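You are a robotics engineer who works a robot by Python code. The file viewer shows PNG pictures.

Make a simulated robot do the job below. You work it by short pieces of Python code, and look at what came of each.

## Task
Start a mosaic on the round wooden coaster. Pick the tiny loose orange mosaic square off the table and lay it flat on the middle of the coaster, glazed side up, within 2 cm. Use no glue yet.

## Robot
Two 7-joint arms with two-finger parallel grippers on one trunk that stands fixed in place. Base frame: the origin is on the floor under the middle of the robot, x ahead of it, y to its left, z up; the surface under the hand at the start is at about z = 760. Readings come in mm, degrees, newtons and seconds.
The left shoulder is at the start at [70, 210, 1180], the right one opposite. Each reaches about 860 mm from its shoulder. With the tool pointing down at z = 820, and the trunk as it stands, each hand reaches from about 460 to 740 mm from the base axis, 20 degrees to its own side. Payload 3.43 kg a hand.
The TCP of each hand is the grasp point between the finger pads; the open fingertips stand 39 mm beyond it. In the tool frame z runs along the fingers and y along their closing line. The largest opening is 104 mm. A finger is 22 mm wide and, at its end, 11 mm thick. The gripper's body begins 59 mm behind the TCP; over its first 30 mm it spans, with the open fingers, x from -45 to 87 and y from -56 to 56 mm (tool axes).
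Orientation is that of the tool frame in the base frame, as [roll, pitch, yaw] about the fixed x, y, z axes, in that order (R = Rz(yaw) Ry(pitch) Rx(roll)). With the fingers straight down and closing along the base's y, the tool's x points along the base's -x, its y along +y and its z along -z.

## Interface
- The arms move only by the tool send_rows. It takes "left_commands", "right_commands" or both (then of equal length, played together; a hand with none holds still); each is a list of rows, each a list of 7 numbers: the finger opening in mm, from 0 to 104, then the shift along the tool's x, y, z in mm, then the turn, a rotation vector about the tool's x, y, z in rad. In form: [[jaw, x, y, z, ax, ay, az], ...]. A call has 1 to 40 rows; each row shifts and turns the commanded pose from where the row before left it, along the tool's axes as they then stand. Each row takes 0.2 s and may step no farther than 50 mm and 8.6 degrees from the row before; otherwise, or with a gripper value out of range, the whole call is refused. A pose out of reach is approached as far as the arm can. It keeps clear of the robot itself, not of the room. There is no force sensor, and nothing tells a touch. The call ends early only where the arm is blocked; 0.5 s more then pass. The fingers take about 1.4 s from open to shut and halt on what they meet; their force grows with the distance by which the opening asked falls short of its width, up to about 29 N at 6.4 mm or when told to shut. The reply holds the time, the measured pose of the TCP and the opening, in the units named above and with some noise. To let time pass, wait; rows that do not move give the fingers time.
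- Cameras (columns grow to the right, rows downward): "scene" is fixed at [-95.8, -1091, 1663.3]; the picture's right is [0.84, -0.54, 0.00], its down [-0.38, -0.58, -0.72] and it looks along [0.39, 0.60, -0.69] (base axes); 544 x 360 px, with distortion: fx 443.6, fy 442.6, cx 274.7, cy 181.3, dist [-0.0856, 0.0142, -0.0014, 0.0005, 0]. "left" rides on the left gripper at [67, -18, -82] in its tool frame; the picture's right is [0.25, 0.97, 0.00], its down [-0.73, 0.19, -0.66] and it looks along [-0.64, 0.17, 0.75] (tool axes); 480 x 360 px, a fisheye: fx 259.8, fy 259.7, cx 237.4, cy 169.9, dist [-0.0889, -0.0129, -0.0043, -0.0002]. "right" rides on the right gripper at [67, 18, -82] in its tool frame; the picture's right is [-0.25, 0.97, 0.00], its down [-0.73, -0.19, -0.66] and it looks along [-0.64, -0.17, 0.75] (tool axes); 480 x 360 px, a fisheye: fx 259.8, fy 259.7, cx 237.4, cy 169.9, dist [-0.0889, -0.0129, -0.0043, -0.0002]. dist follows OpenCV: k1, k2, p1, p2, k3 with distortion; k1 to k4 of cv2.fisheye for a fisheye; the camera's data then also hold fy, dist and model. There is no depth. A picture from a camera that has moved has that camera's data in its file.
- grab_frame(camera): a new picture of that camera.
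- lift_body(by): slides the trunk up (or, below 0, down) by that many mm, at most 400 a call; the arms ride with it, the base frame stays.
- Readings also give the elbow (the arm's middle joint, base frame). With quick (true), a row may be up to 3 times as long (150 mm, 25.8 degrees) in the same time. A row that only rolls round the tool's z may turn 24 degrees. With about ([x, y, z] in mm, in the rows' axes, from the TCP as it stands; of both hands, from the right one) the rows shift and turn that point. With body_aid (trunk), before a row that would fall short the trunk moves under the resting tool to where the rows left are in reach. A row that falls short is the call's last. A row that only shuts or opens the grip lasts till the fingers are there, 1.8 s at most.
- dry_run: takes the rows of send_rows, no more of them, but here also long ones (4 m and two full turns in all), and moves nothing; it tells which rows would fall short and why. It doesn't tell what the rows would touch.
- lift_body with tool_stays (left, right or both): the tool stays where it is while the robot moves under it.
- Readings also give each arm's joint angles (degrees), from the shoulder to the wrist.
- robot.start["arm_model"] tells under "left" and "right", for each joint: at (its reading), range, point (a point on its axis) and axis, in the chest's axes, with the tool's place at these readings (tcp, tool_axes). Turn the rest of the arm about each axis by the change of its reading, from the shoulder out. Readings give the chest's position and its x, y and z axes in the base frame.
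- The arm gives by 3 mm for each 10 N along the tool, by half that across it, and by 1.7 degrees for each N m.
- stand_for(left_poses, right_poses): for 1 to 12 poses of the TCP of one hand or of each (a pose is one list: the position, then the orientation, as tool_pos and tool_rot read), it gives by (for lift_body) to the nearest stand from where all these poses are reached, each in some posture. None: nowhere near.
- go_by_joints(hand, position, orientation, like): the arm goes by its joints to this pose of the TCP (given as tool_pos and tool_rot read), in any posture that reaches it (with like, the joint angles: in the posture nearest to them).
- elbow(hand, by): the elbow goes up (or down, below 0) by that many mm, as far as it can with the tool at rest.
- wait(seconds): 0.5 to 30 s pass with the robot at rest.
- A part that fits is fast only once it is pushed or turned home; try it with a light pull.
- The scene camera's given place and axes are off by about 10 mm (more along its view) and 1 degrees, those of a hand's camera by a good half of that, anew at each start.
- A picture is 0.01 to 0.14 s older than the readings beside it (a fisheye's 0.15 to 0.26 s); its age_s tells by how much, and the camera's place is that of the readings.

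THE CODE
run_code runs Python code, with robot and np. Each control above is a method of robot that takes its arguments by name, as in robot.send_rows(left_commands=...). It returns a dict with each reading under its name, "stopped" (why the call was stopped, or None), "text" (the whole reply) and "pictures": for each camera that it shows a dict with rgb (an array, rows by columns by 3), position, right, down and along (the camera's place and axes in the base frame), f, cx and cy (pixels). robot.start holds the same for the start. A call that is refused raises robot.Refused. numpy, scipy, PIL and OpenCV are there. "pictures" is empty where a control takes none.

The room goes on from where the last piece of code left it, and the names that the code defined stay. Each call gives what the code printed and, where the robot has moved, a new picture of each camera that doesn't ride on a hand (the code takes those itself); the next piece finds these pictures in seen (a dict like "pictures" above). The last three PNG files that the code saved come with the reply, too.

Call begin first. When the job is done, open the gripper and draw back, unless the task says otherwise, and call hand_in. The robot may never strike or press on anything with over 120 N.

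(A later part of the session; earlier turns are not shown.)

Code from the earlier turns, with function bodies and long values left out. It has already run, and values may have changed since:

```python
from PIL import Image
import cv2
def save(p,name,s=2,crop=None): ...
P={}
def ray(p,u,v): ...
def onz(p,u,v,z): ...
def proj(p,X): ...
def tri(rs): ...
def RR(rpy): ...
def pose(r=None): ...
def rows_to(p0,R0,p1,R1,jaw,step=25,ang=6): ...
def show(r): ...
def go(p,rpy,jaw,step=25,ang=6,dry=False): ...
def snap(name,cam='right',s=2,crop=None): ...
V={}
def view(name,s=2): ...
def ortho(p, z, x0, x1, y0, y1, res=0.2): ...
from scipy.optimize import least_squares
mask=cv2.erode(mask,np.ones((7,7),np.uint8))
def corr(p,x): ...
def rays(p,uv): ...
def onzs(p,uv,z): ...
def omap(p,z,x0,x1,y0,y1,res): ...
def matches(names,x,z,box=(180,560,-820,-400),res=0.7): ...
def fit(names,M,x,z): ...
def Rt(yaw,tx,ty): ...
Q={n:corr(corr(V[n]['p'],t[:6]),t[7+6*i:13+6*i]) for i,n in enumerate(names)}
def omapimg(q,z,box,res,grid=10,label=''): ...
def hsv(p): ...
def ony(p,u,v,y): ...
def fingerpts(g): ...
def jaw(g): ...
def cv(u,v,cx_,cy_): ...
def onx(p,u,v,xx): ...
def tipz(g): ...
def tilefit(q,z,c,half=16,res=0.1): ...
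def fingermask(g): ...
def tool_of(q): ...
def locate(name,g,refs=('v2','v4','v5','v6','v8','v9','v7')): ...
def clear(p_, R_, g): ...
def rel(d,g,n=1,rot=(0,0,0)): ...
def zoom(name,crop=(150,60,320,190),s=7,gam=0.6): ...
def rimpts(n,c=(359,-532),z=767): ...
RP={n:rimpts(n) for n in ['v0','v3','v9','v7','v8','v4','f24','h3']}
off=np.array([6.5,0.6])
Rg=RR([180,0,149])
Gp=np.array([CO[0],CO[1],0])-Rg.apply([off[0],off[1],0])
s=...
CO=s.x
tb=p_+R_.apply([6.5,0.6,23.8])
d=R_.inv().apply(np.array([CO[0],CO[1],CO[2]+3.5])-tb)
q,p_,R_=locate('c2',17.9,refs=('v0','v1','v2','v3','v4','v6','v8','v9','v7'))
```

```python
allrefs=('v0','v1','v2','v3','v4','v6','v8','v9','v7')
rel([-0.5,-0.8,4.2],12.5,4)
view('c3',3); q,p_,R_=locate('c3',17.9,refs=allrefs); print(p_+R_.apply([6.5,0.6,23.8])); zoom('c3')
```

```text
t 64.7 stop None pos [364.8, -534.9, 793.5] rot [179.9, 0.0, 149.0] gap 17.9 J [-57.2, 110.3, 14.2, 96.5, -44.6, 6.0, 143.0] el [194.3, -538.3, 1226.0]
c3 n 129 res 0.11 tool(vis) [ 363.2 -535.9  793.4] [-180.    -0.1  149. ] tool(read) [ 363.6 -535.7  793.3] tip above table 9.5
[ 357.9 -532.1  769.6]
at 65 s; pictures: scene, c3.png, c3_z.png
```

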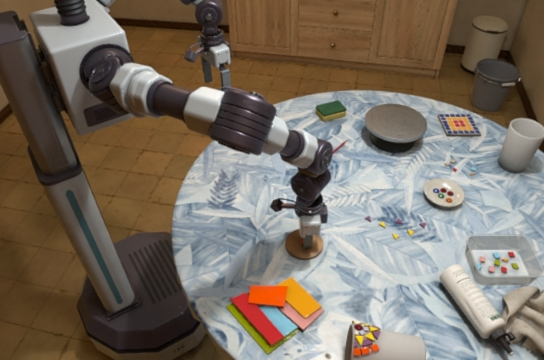

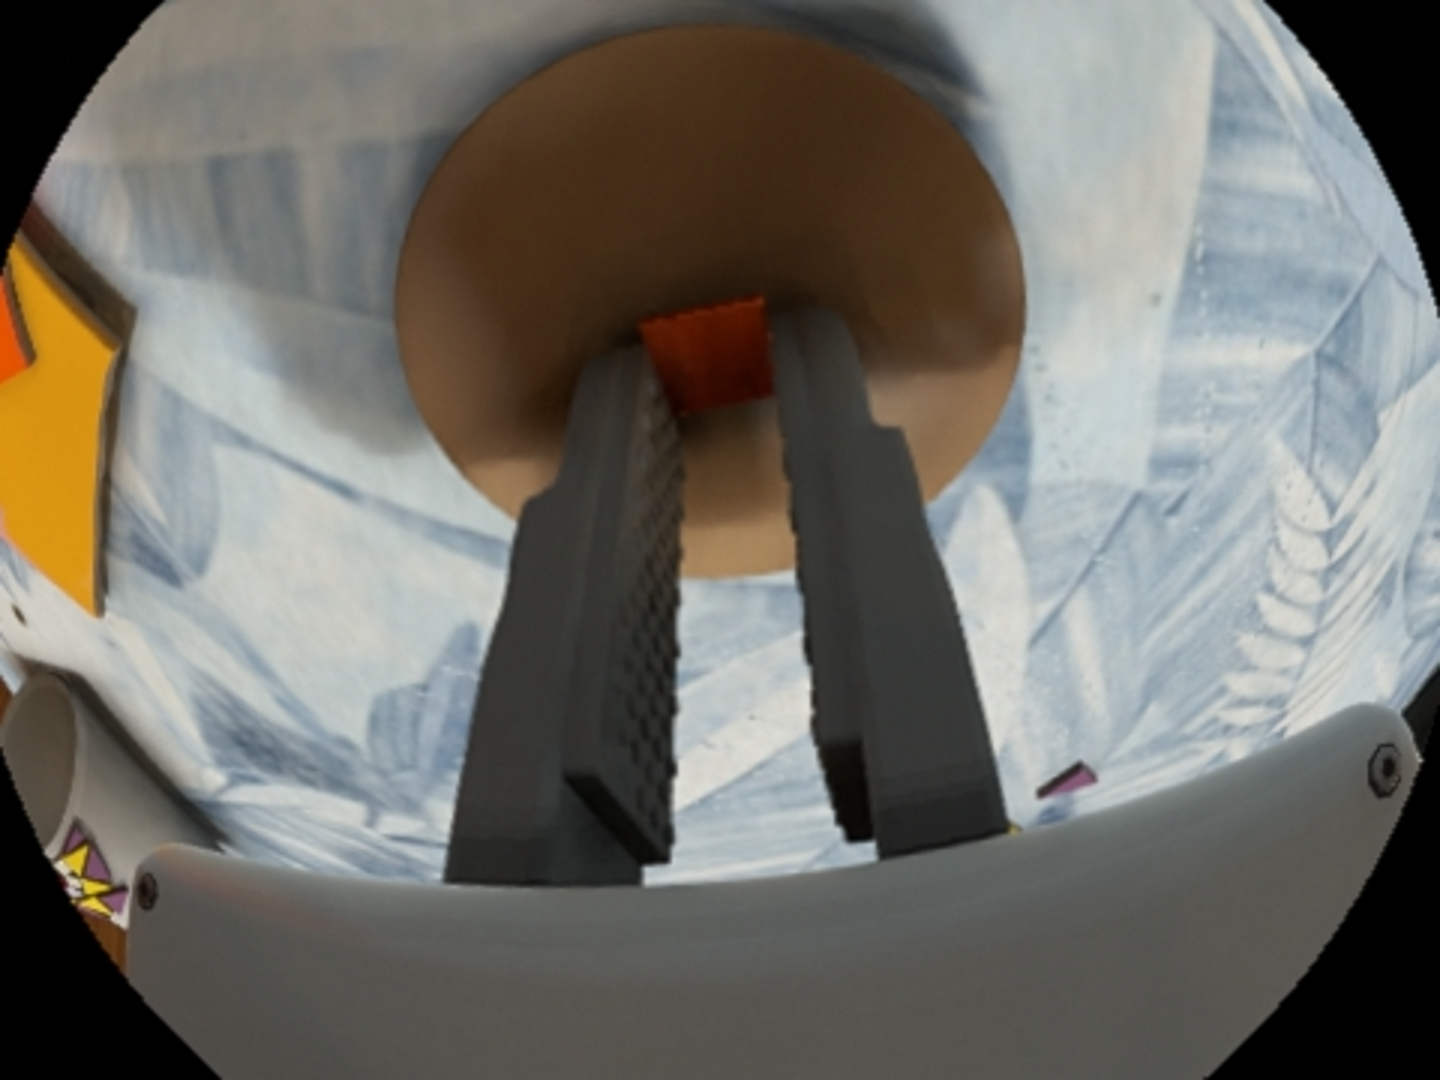

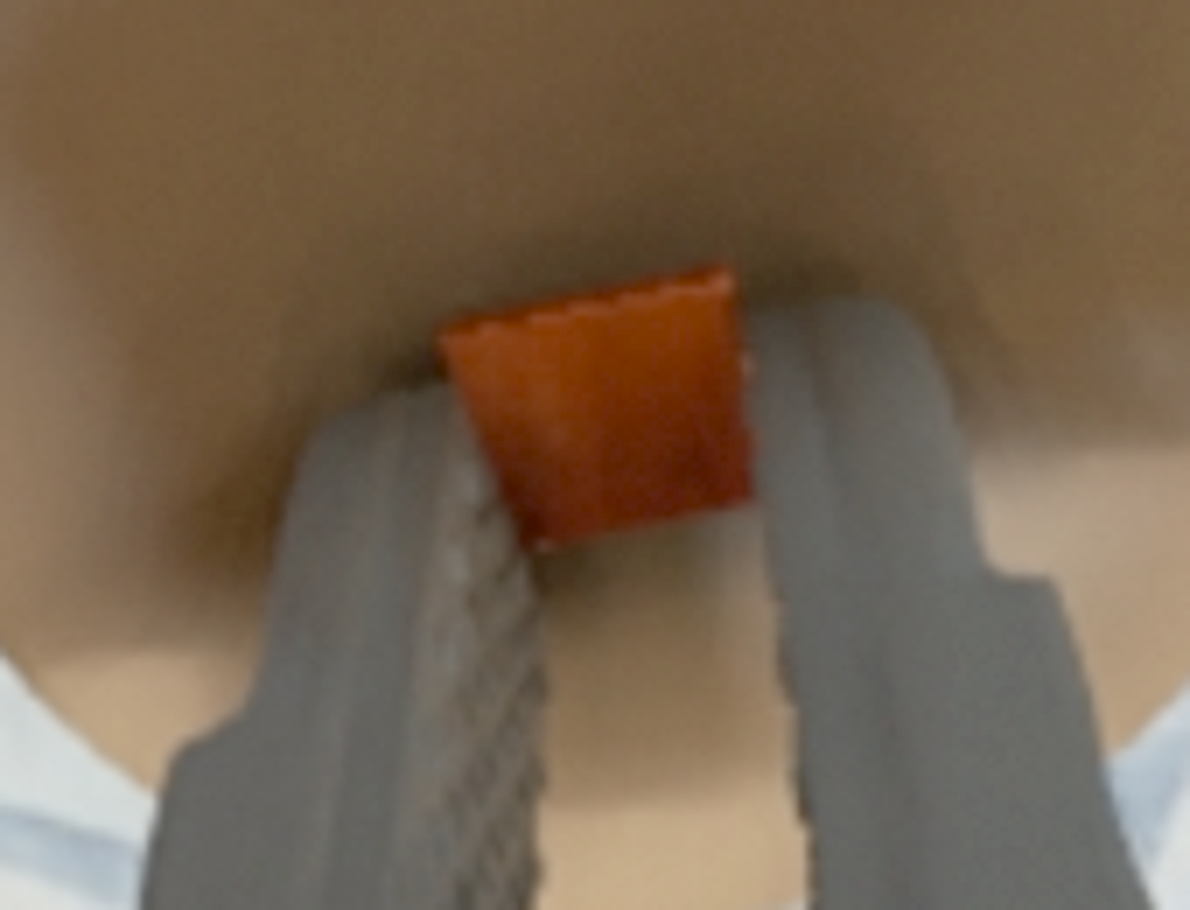

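```python
rel([0,0,0.7],12.5,2)
r=jaw(21.5); show(r)
view('c4',3); zoom('c4')
rel([0,0,-2],24,2)
rel([0,0,-30],24,5)
view('c5',3)
```

```text
t 65.7 stop None pos [364.9, -534.9, 793.4] rot [179.9, 0.0, 149.0] gap 17.9 J [-57.2, 110.3, 14.2, 96.5, -44.6, 6.0, 143.0] el [194.3, -538.3, 1226.0]
t 66.9 stop None pos [365.2, -535.1, 793.5] rot [179.9, 0.0, 149.0] gap 21.1 J [-57.3, 110.4, 14.2, 96.3, -44.5, 6.2, 142.9] el [196.5, -542.4, 1225.2]
t 68.7 stop None pos [364.5, -535.4, 794.5] rot [179.9, -0.1, 149.0] gap 24.0 J [-56.9, 110.2, 14.1, 96.5, -44.8, 6.1, 142.8] el [192.1, -537.7, 1226.8]
t 70.1 stop None pos [365.3, -534.9, 823.0] rot [179.8, -0.1, 149.0] gap 24.0 J [-48.5, 108.8, 12.0, 98.8, -50.7, 6.7, 142.3] el [180.1, -544.4, 1236.8]
at 71 s; pictures: scene, c4.png, c4_z.png, c5.png
```

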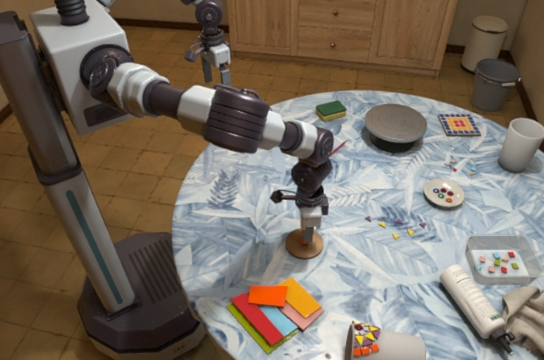

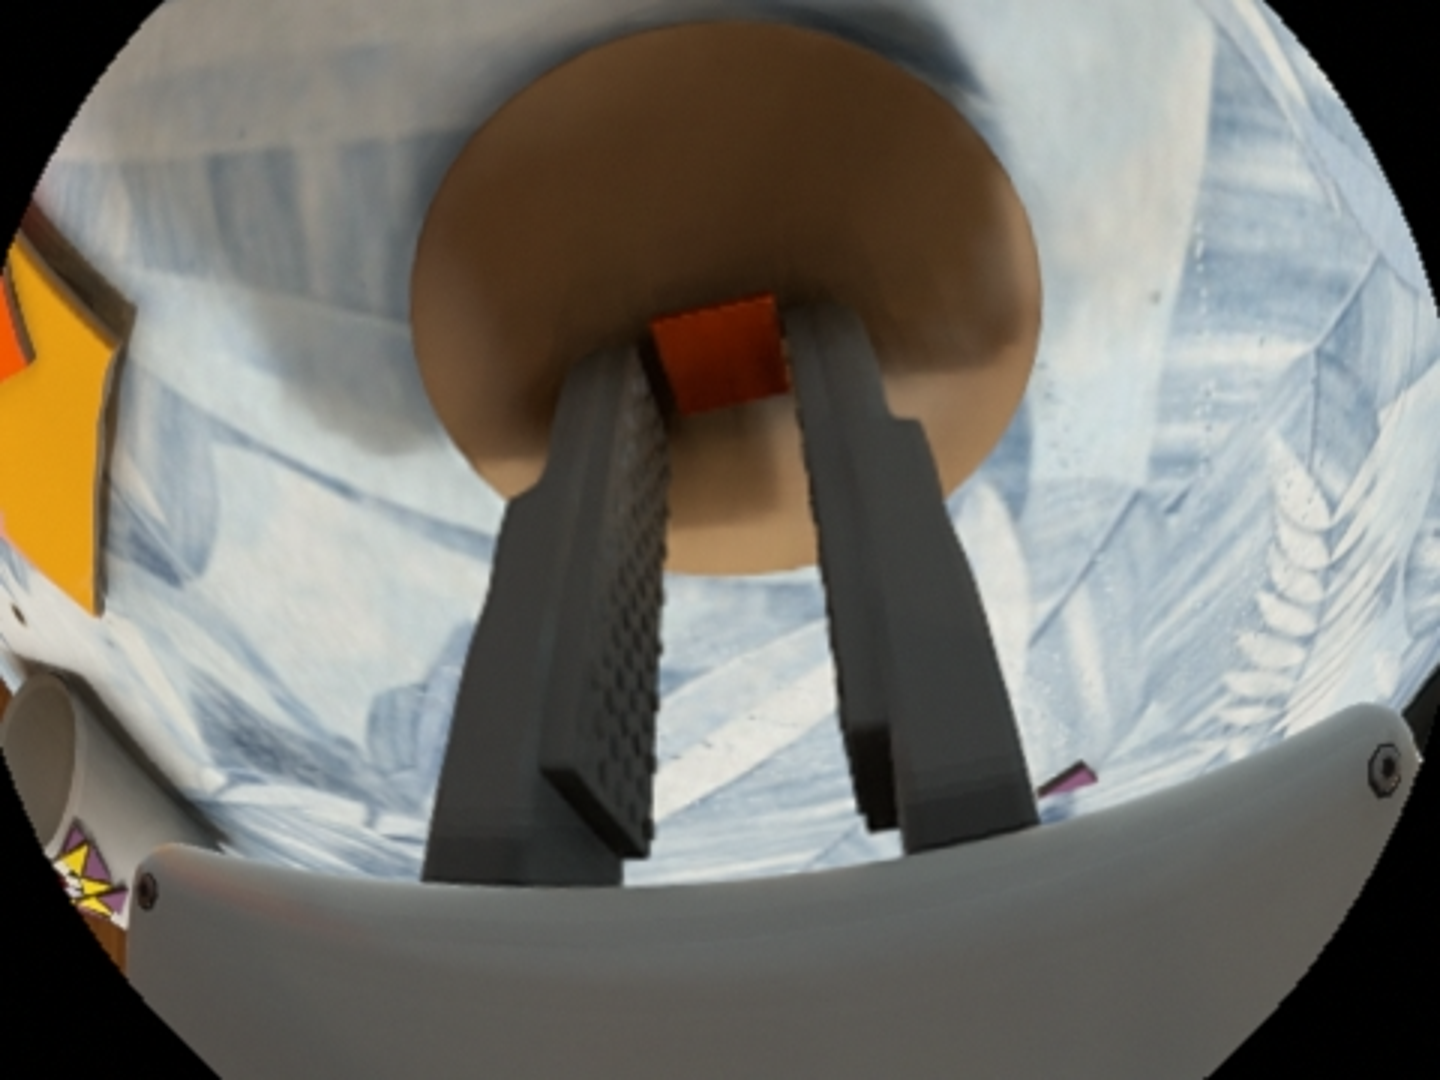

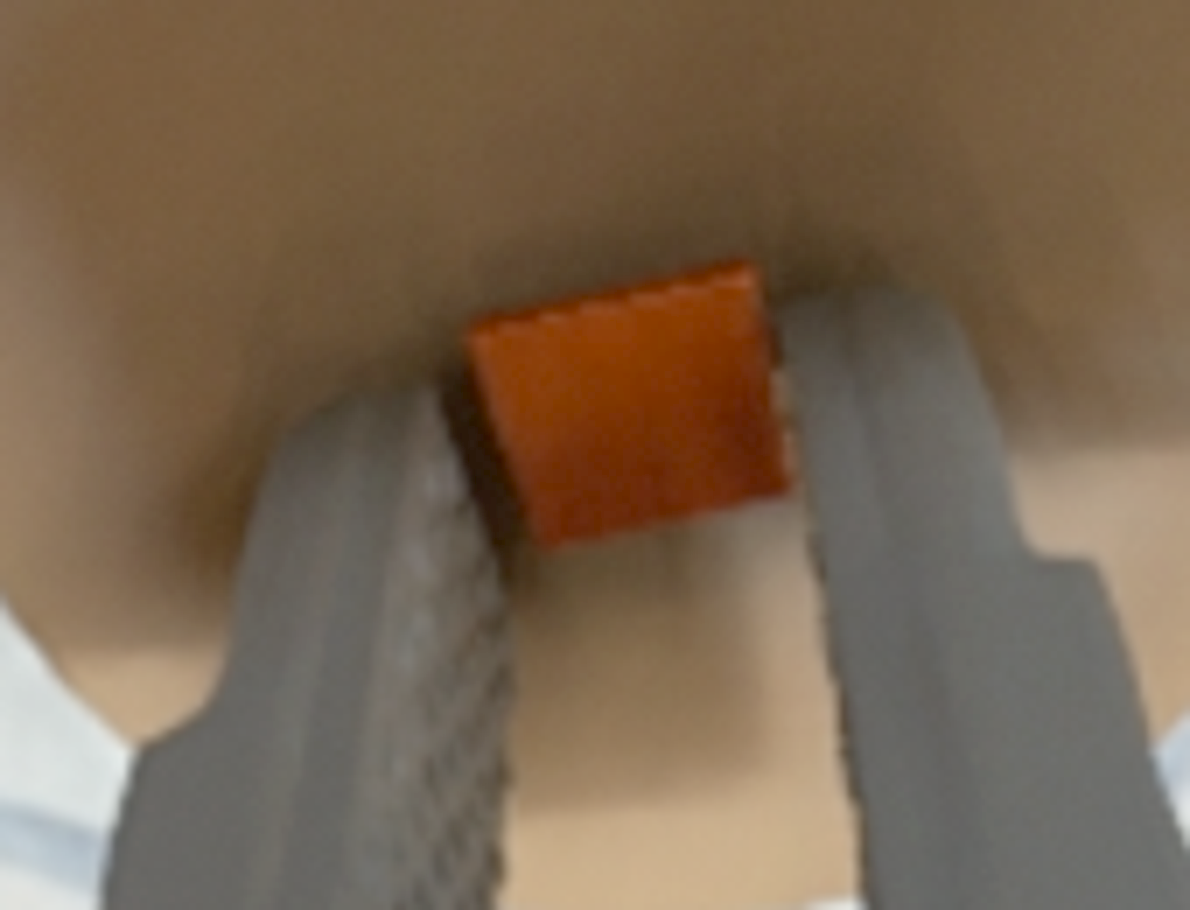

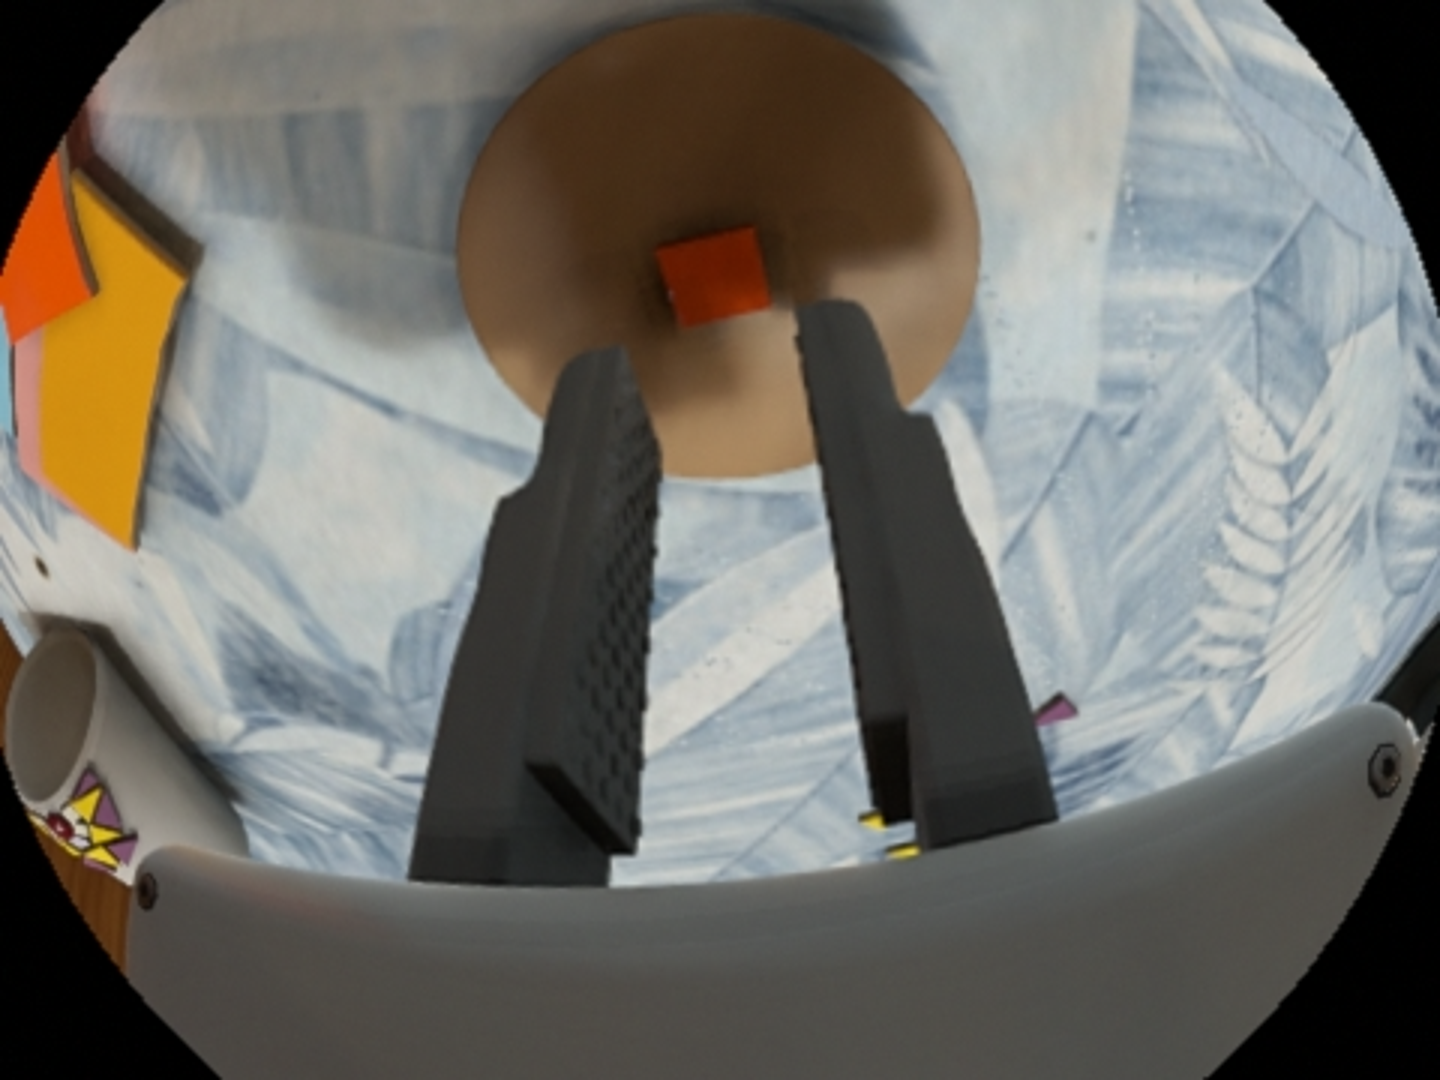

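```python
rel([0,0,-60],24,4)
jaw(104)
view('e1',2); q,p_,R_=locate('e1',104,refs=allrefs)
uv=rimpts('e1',CO[:2],769)
s=least_squares(lambda t_:np.linalg.norm(onzs(q,uv,CO[2])[:,:2]-t_[:2],axis=1)-t_[2],[358,-532,50],loss='soft_l1',f_scale=0.4)
tf=tilefit(q,773,s.x[:2]); print('coaster',s.x,'tile',tf,'offset',np.linalg.norm(tf[0]-s.x[:2]))
go([350,-420,1010],[180,0,180],104)
view('e2',2)
sc=robot.grab_frame(camera='scene')['pictures']['scene']
a=np.hstack([P['scene']['rgb'][70:,170:],sc['rgb'][70:,170:]])
Image.fromarray(a).resize((a.shape[1]*2,a.shape[0]*2),Image.BICUBIC).save('cmp.png')
```

```text
t 71.9 stop None pos [363.2, -536.1, 882.5] rot [179.8, -0.1, 149.0] gap 24.0 J [-32.3, 107.5, 8.2, 102.0, -62.3, 9.3, 141.6] el [152.5, -549.7, 1255.1]
e1 n 379 res 0.07 tool(vis) [ 362.3 -535.3  883. ] [-179.8   -0.   149. ] tool(read) [ 361.7 -535.6  882.8] tip above table 83.4
coaster [ 358.8 -531.4   49.7] tile (array([ 359., -532.]), np.float64(15.644487847162015), 16.94405975341797, 15.486322021484376, 59.0362434387207) offset 0.7106273353641186
t 76.3 stop None pos [352.2, -419.5, 1011.6] rot [-179.9, -0.2, 179.9] gap 103.9 J [-15.9, 118.9, 14.9, 126.1, -70.6, 20.2, 137.4] el [147.5, -517.9, 1344.4]
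at 77 s; pictures: scene, e1.png, e2.png, cmp.png
```

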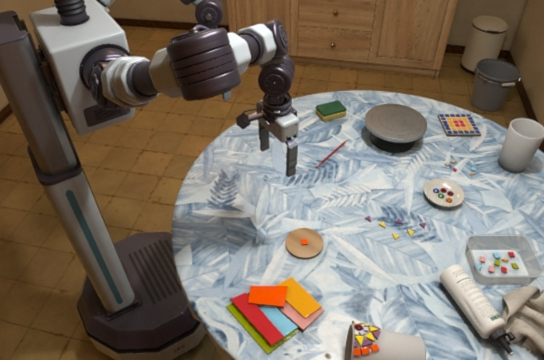

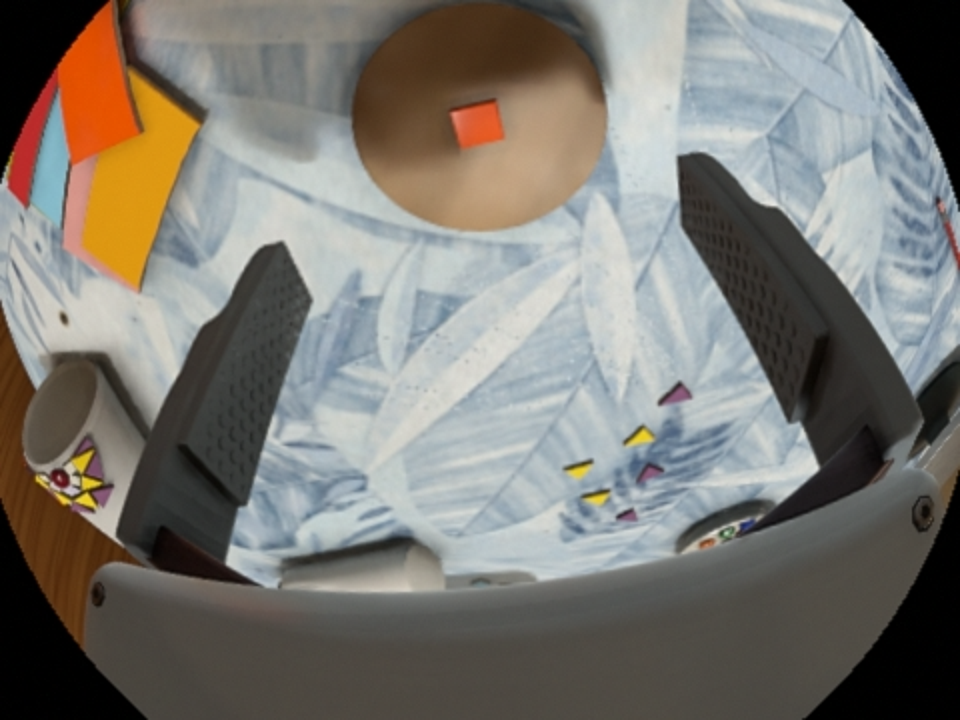

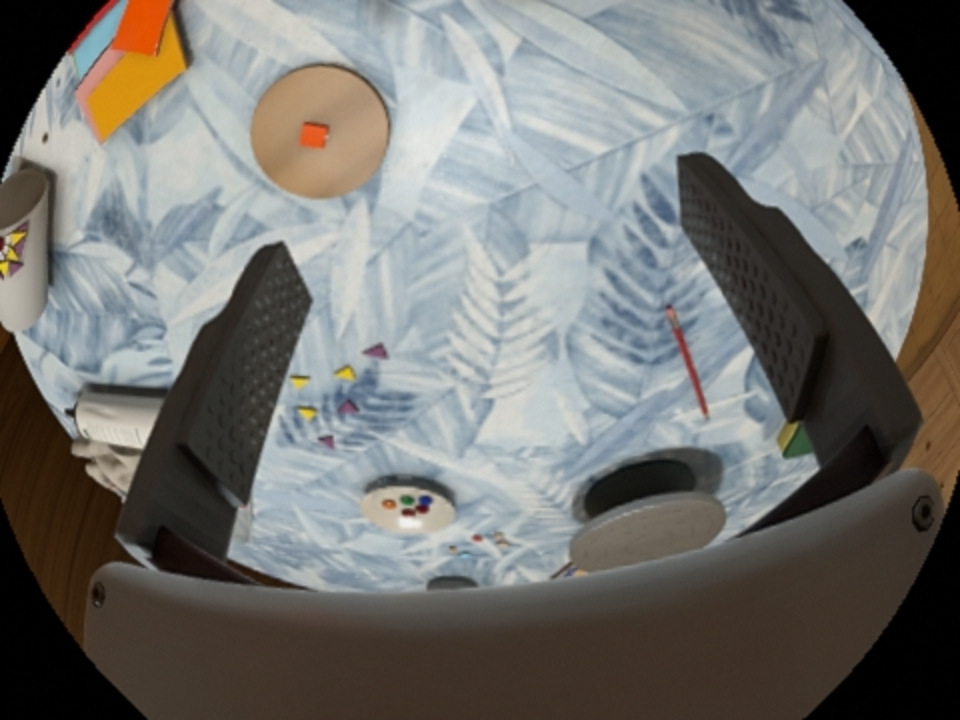

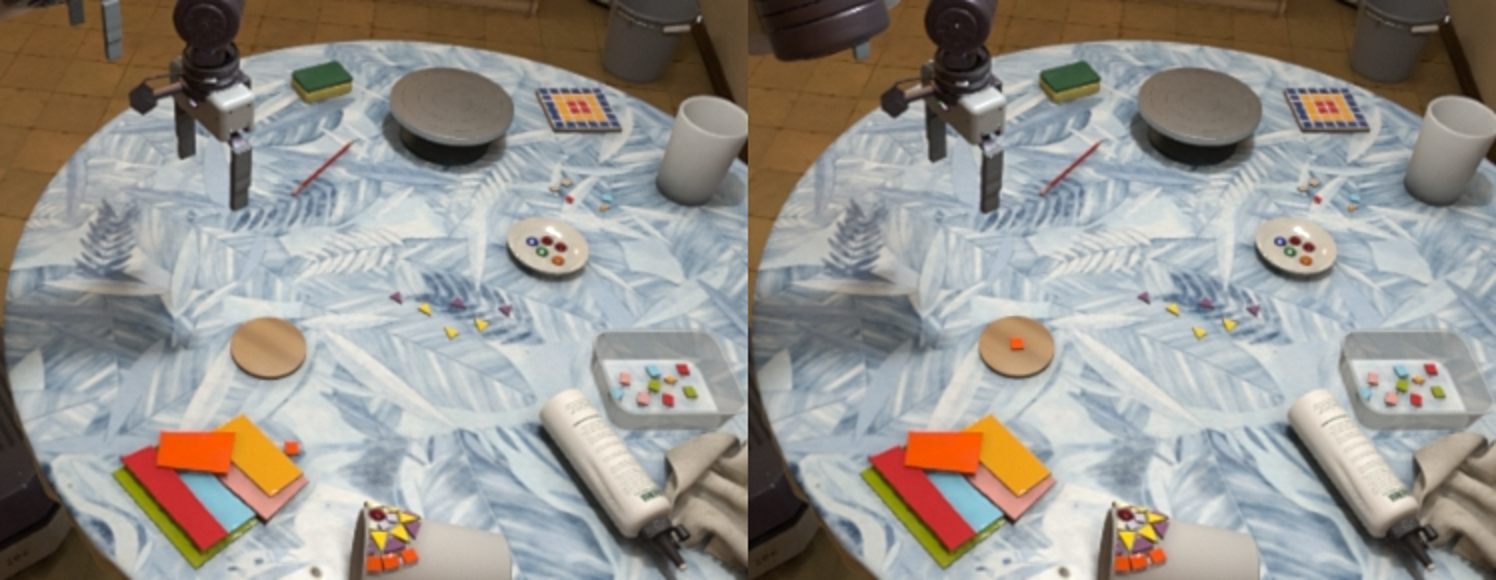

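Request:
hand_in()

```text
Handed in.
```

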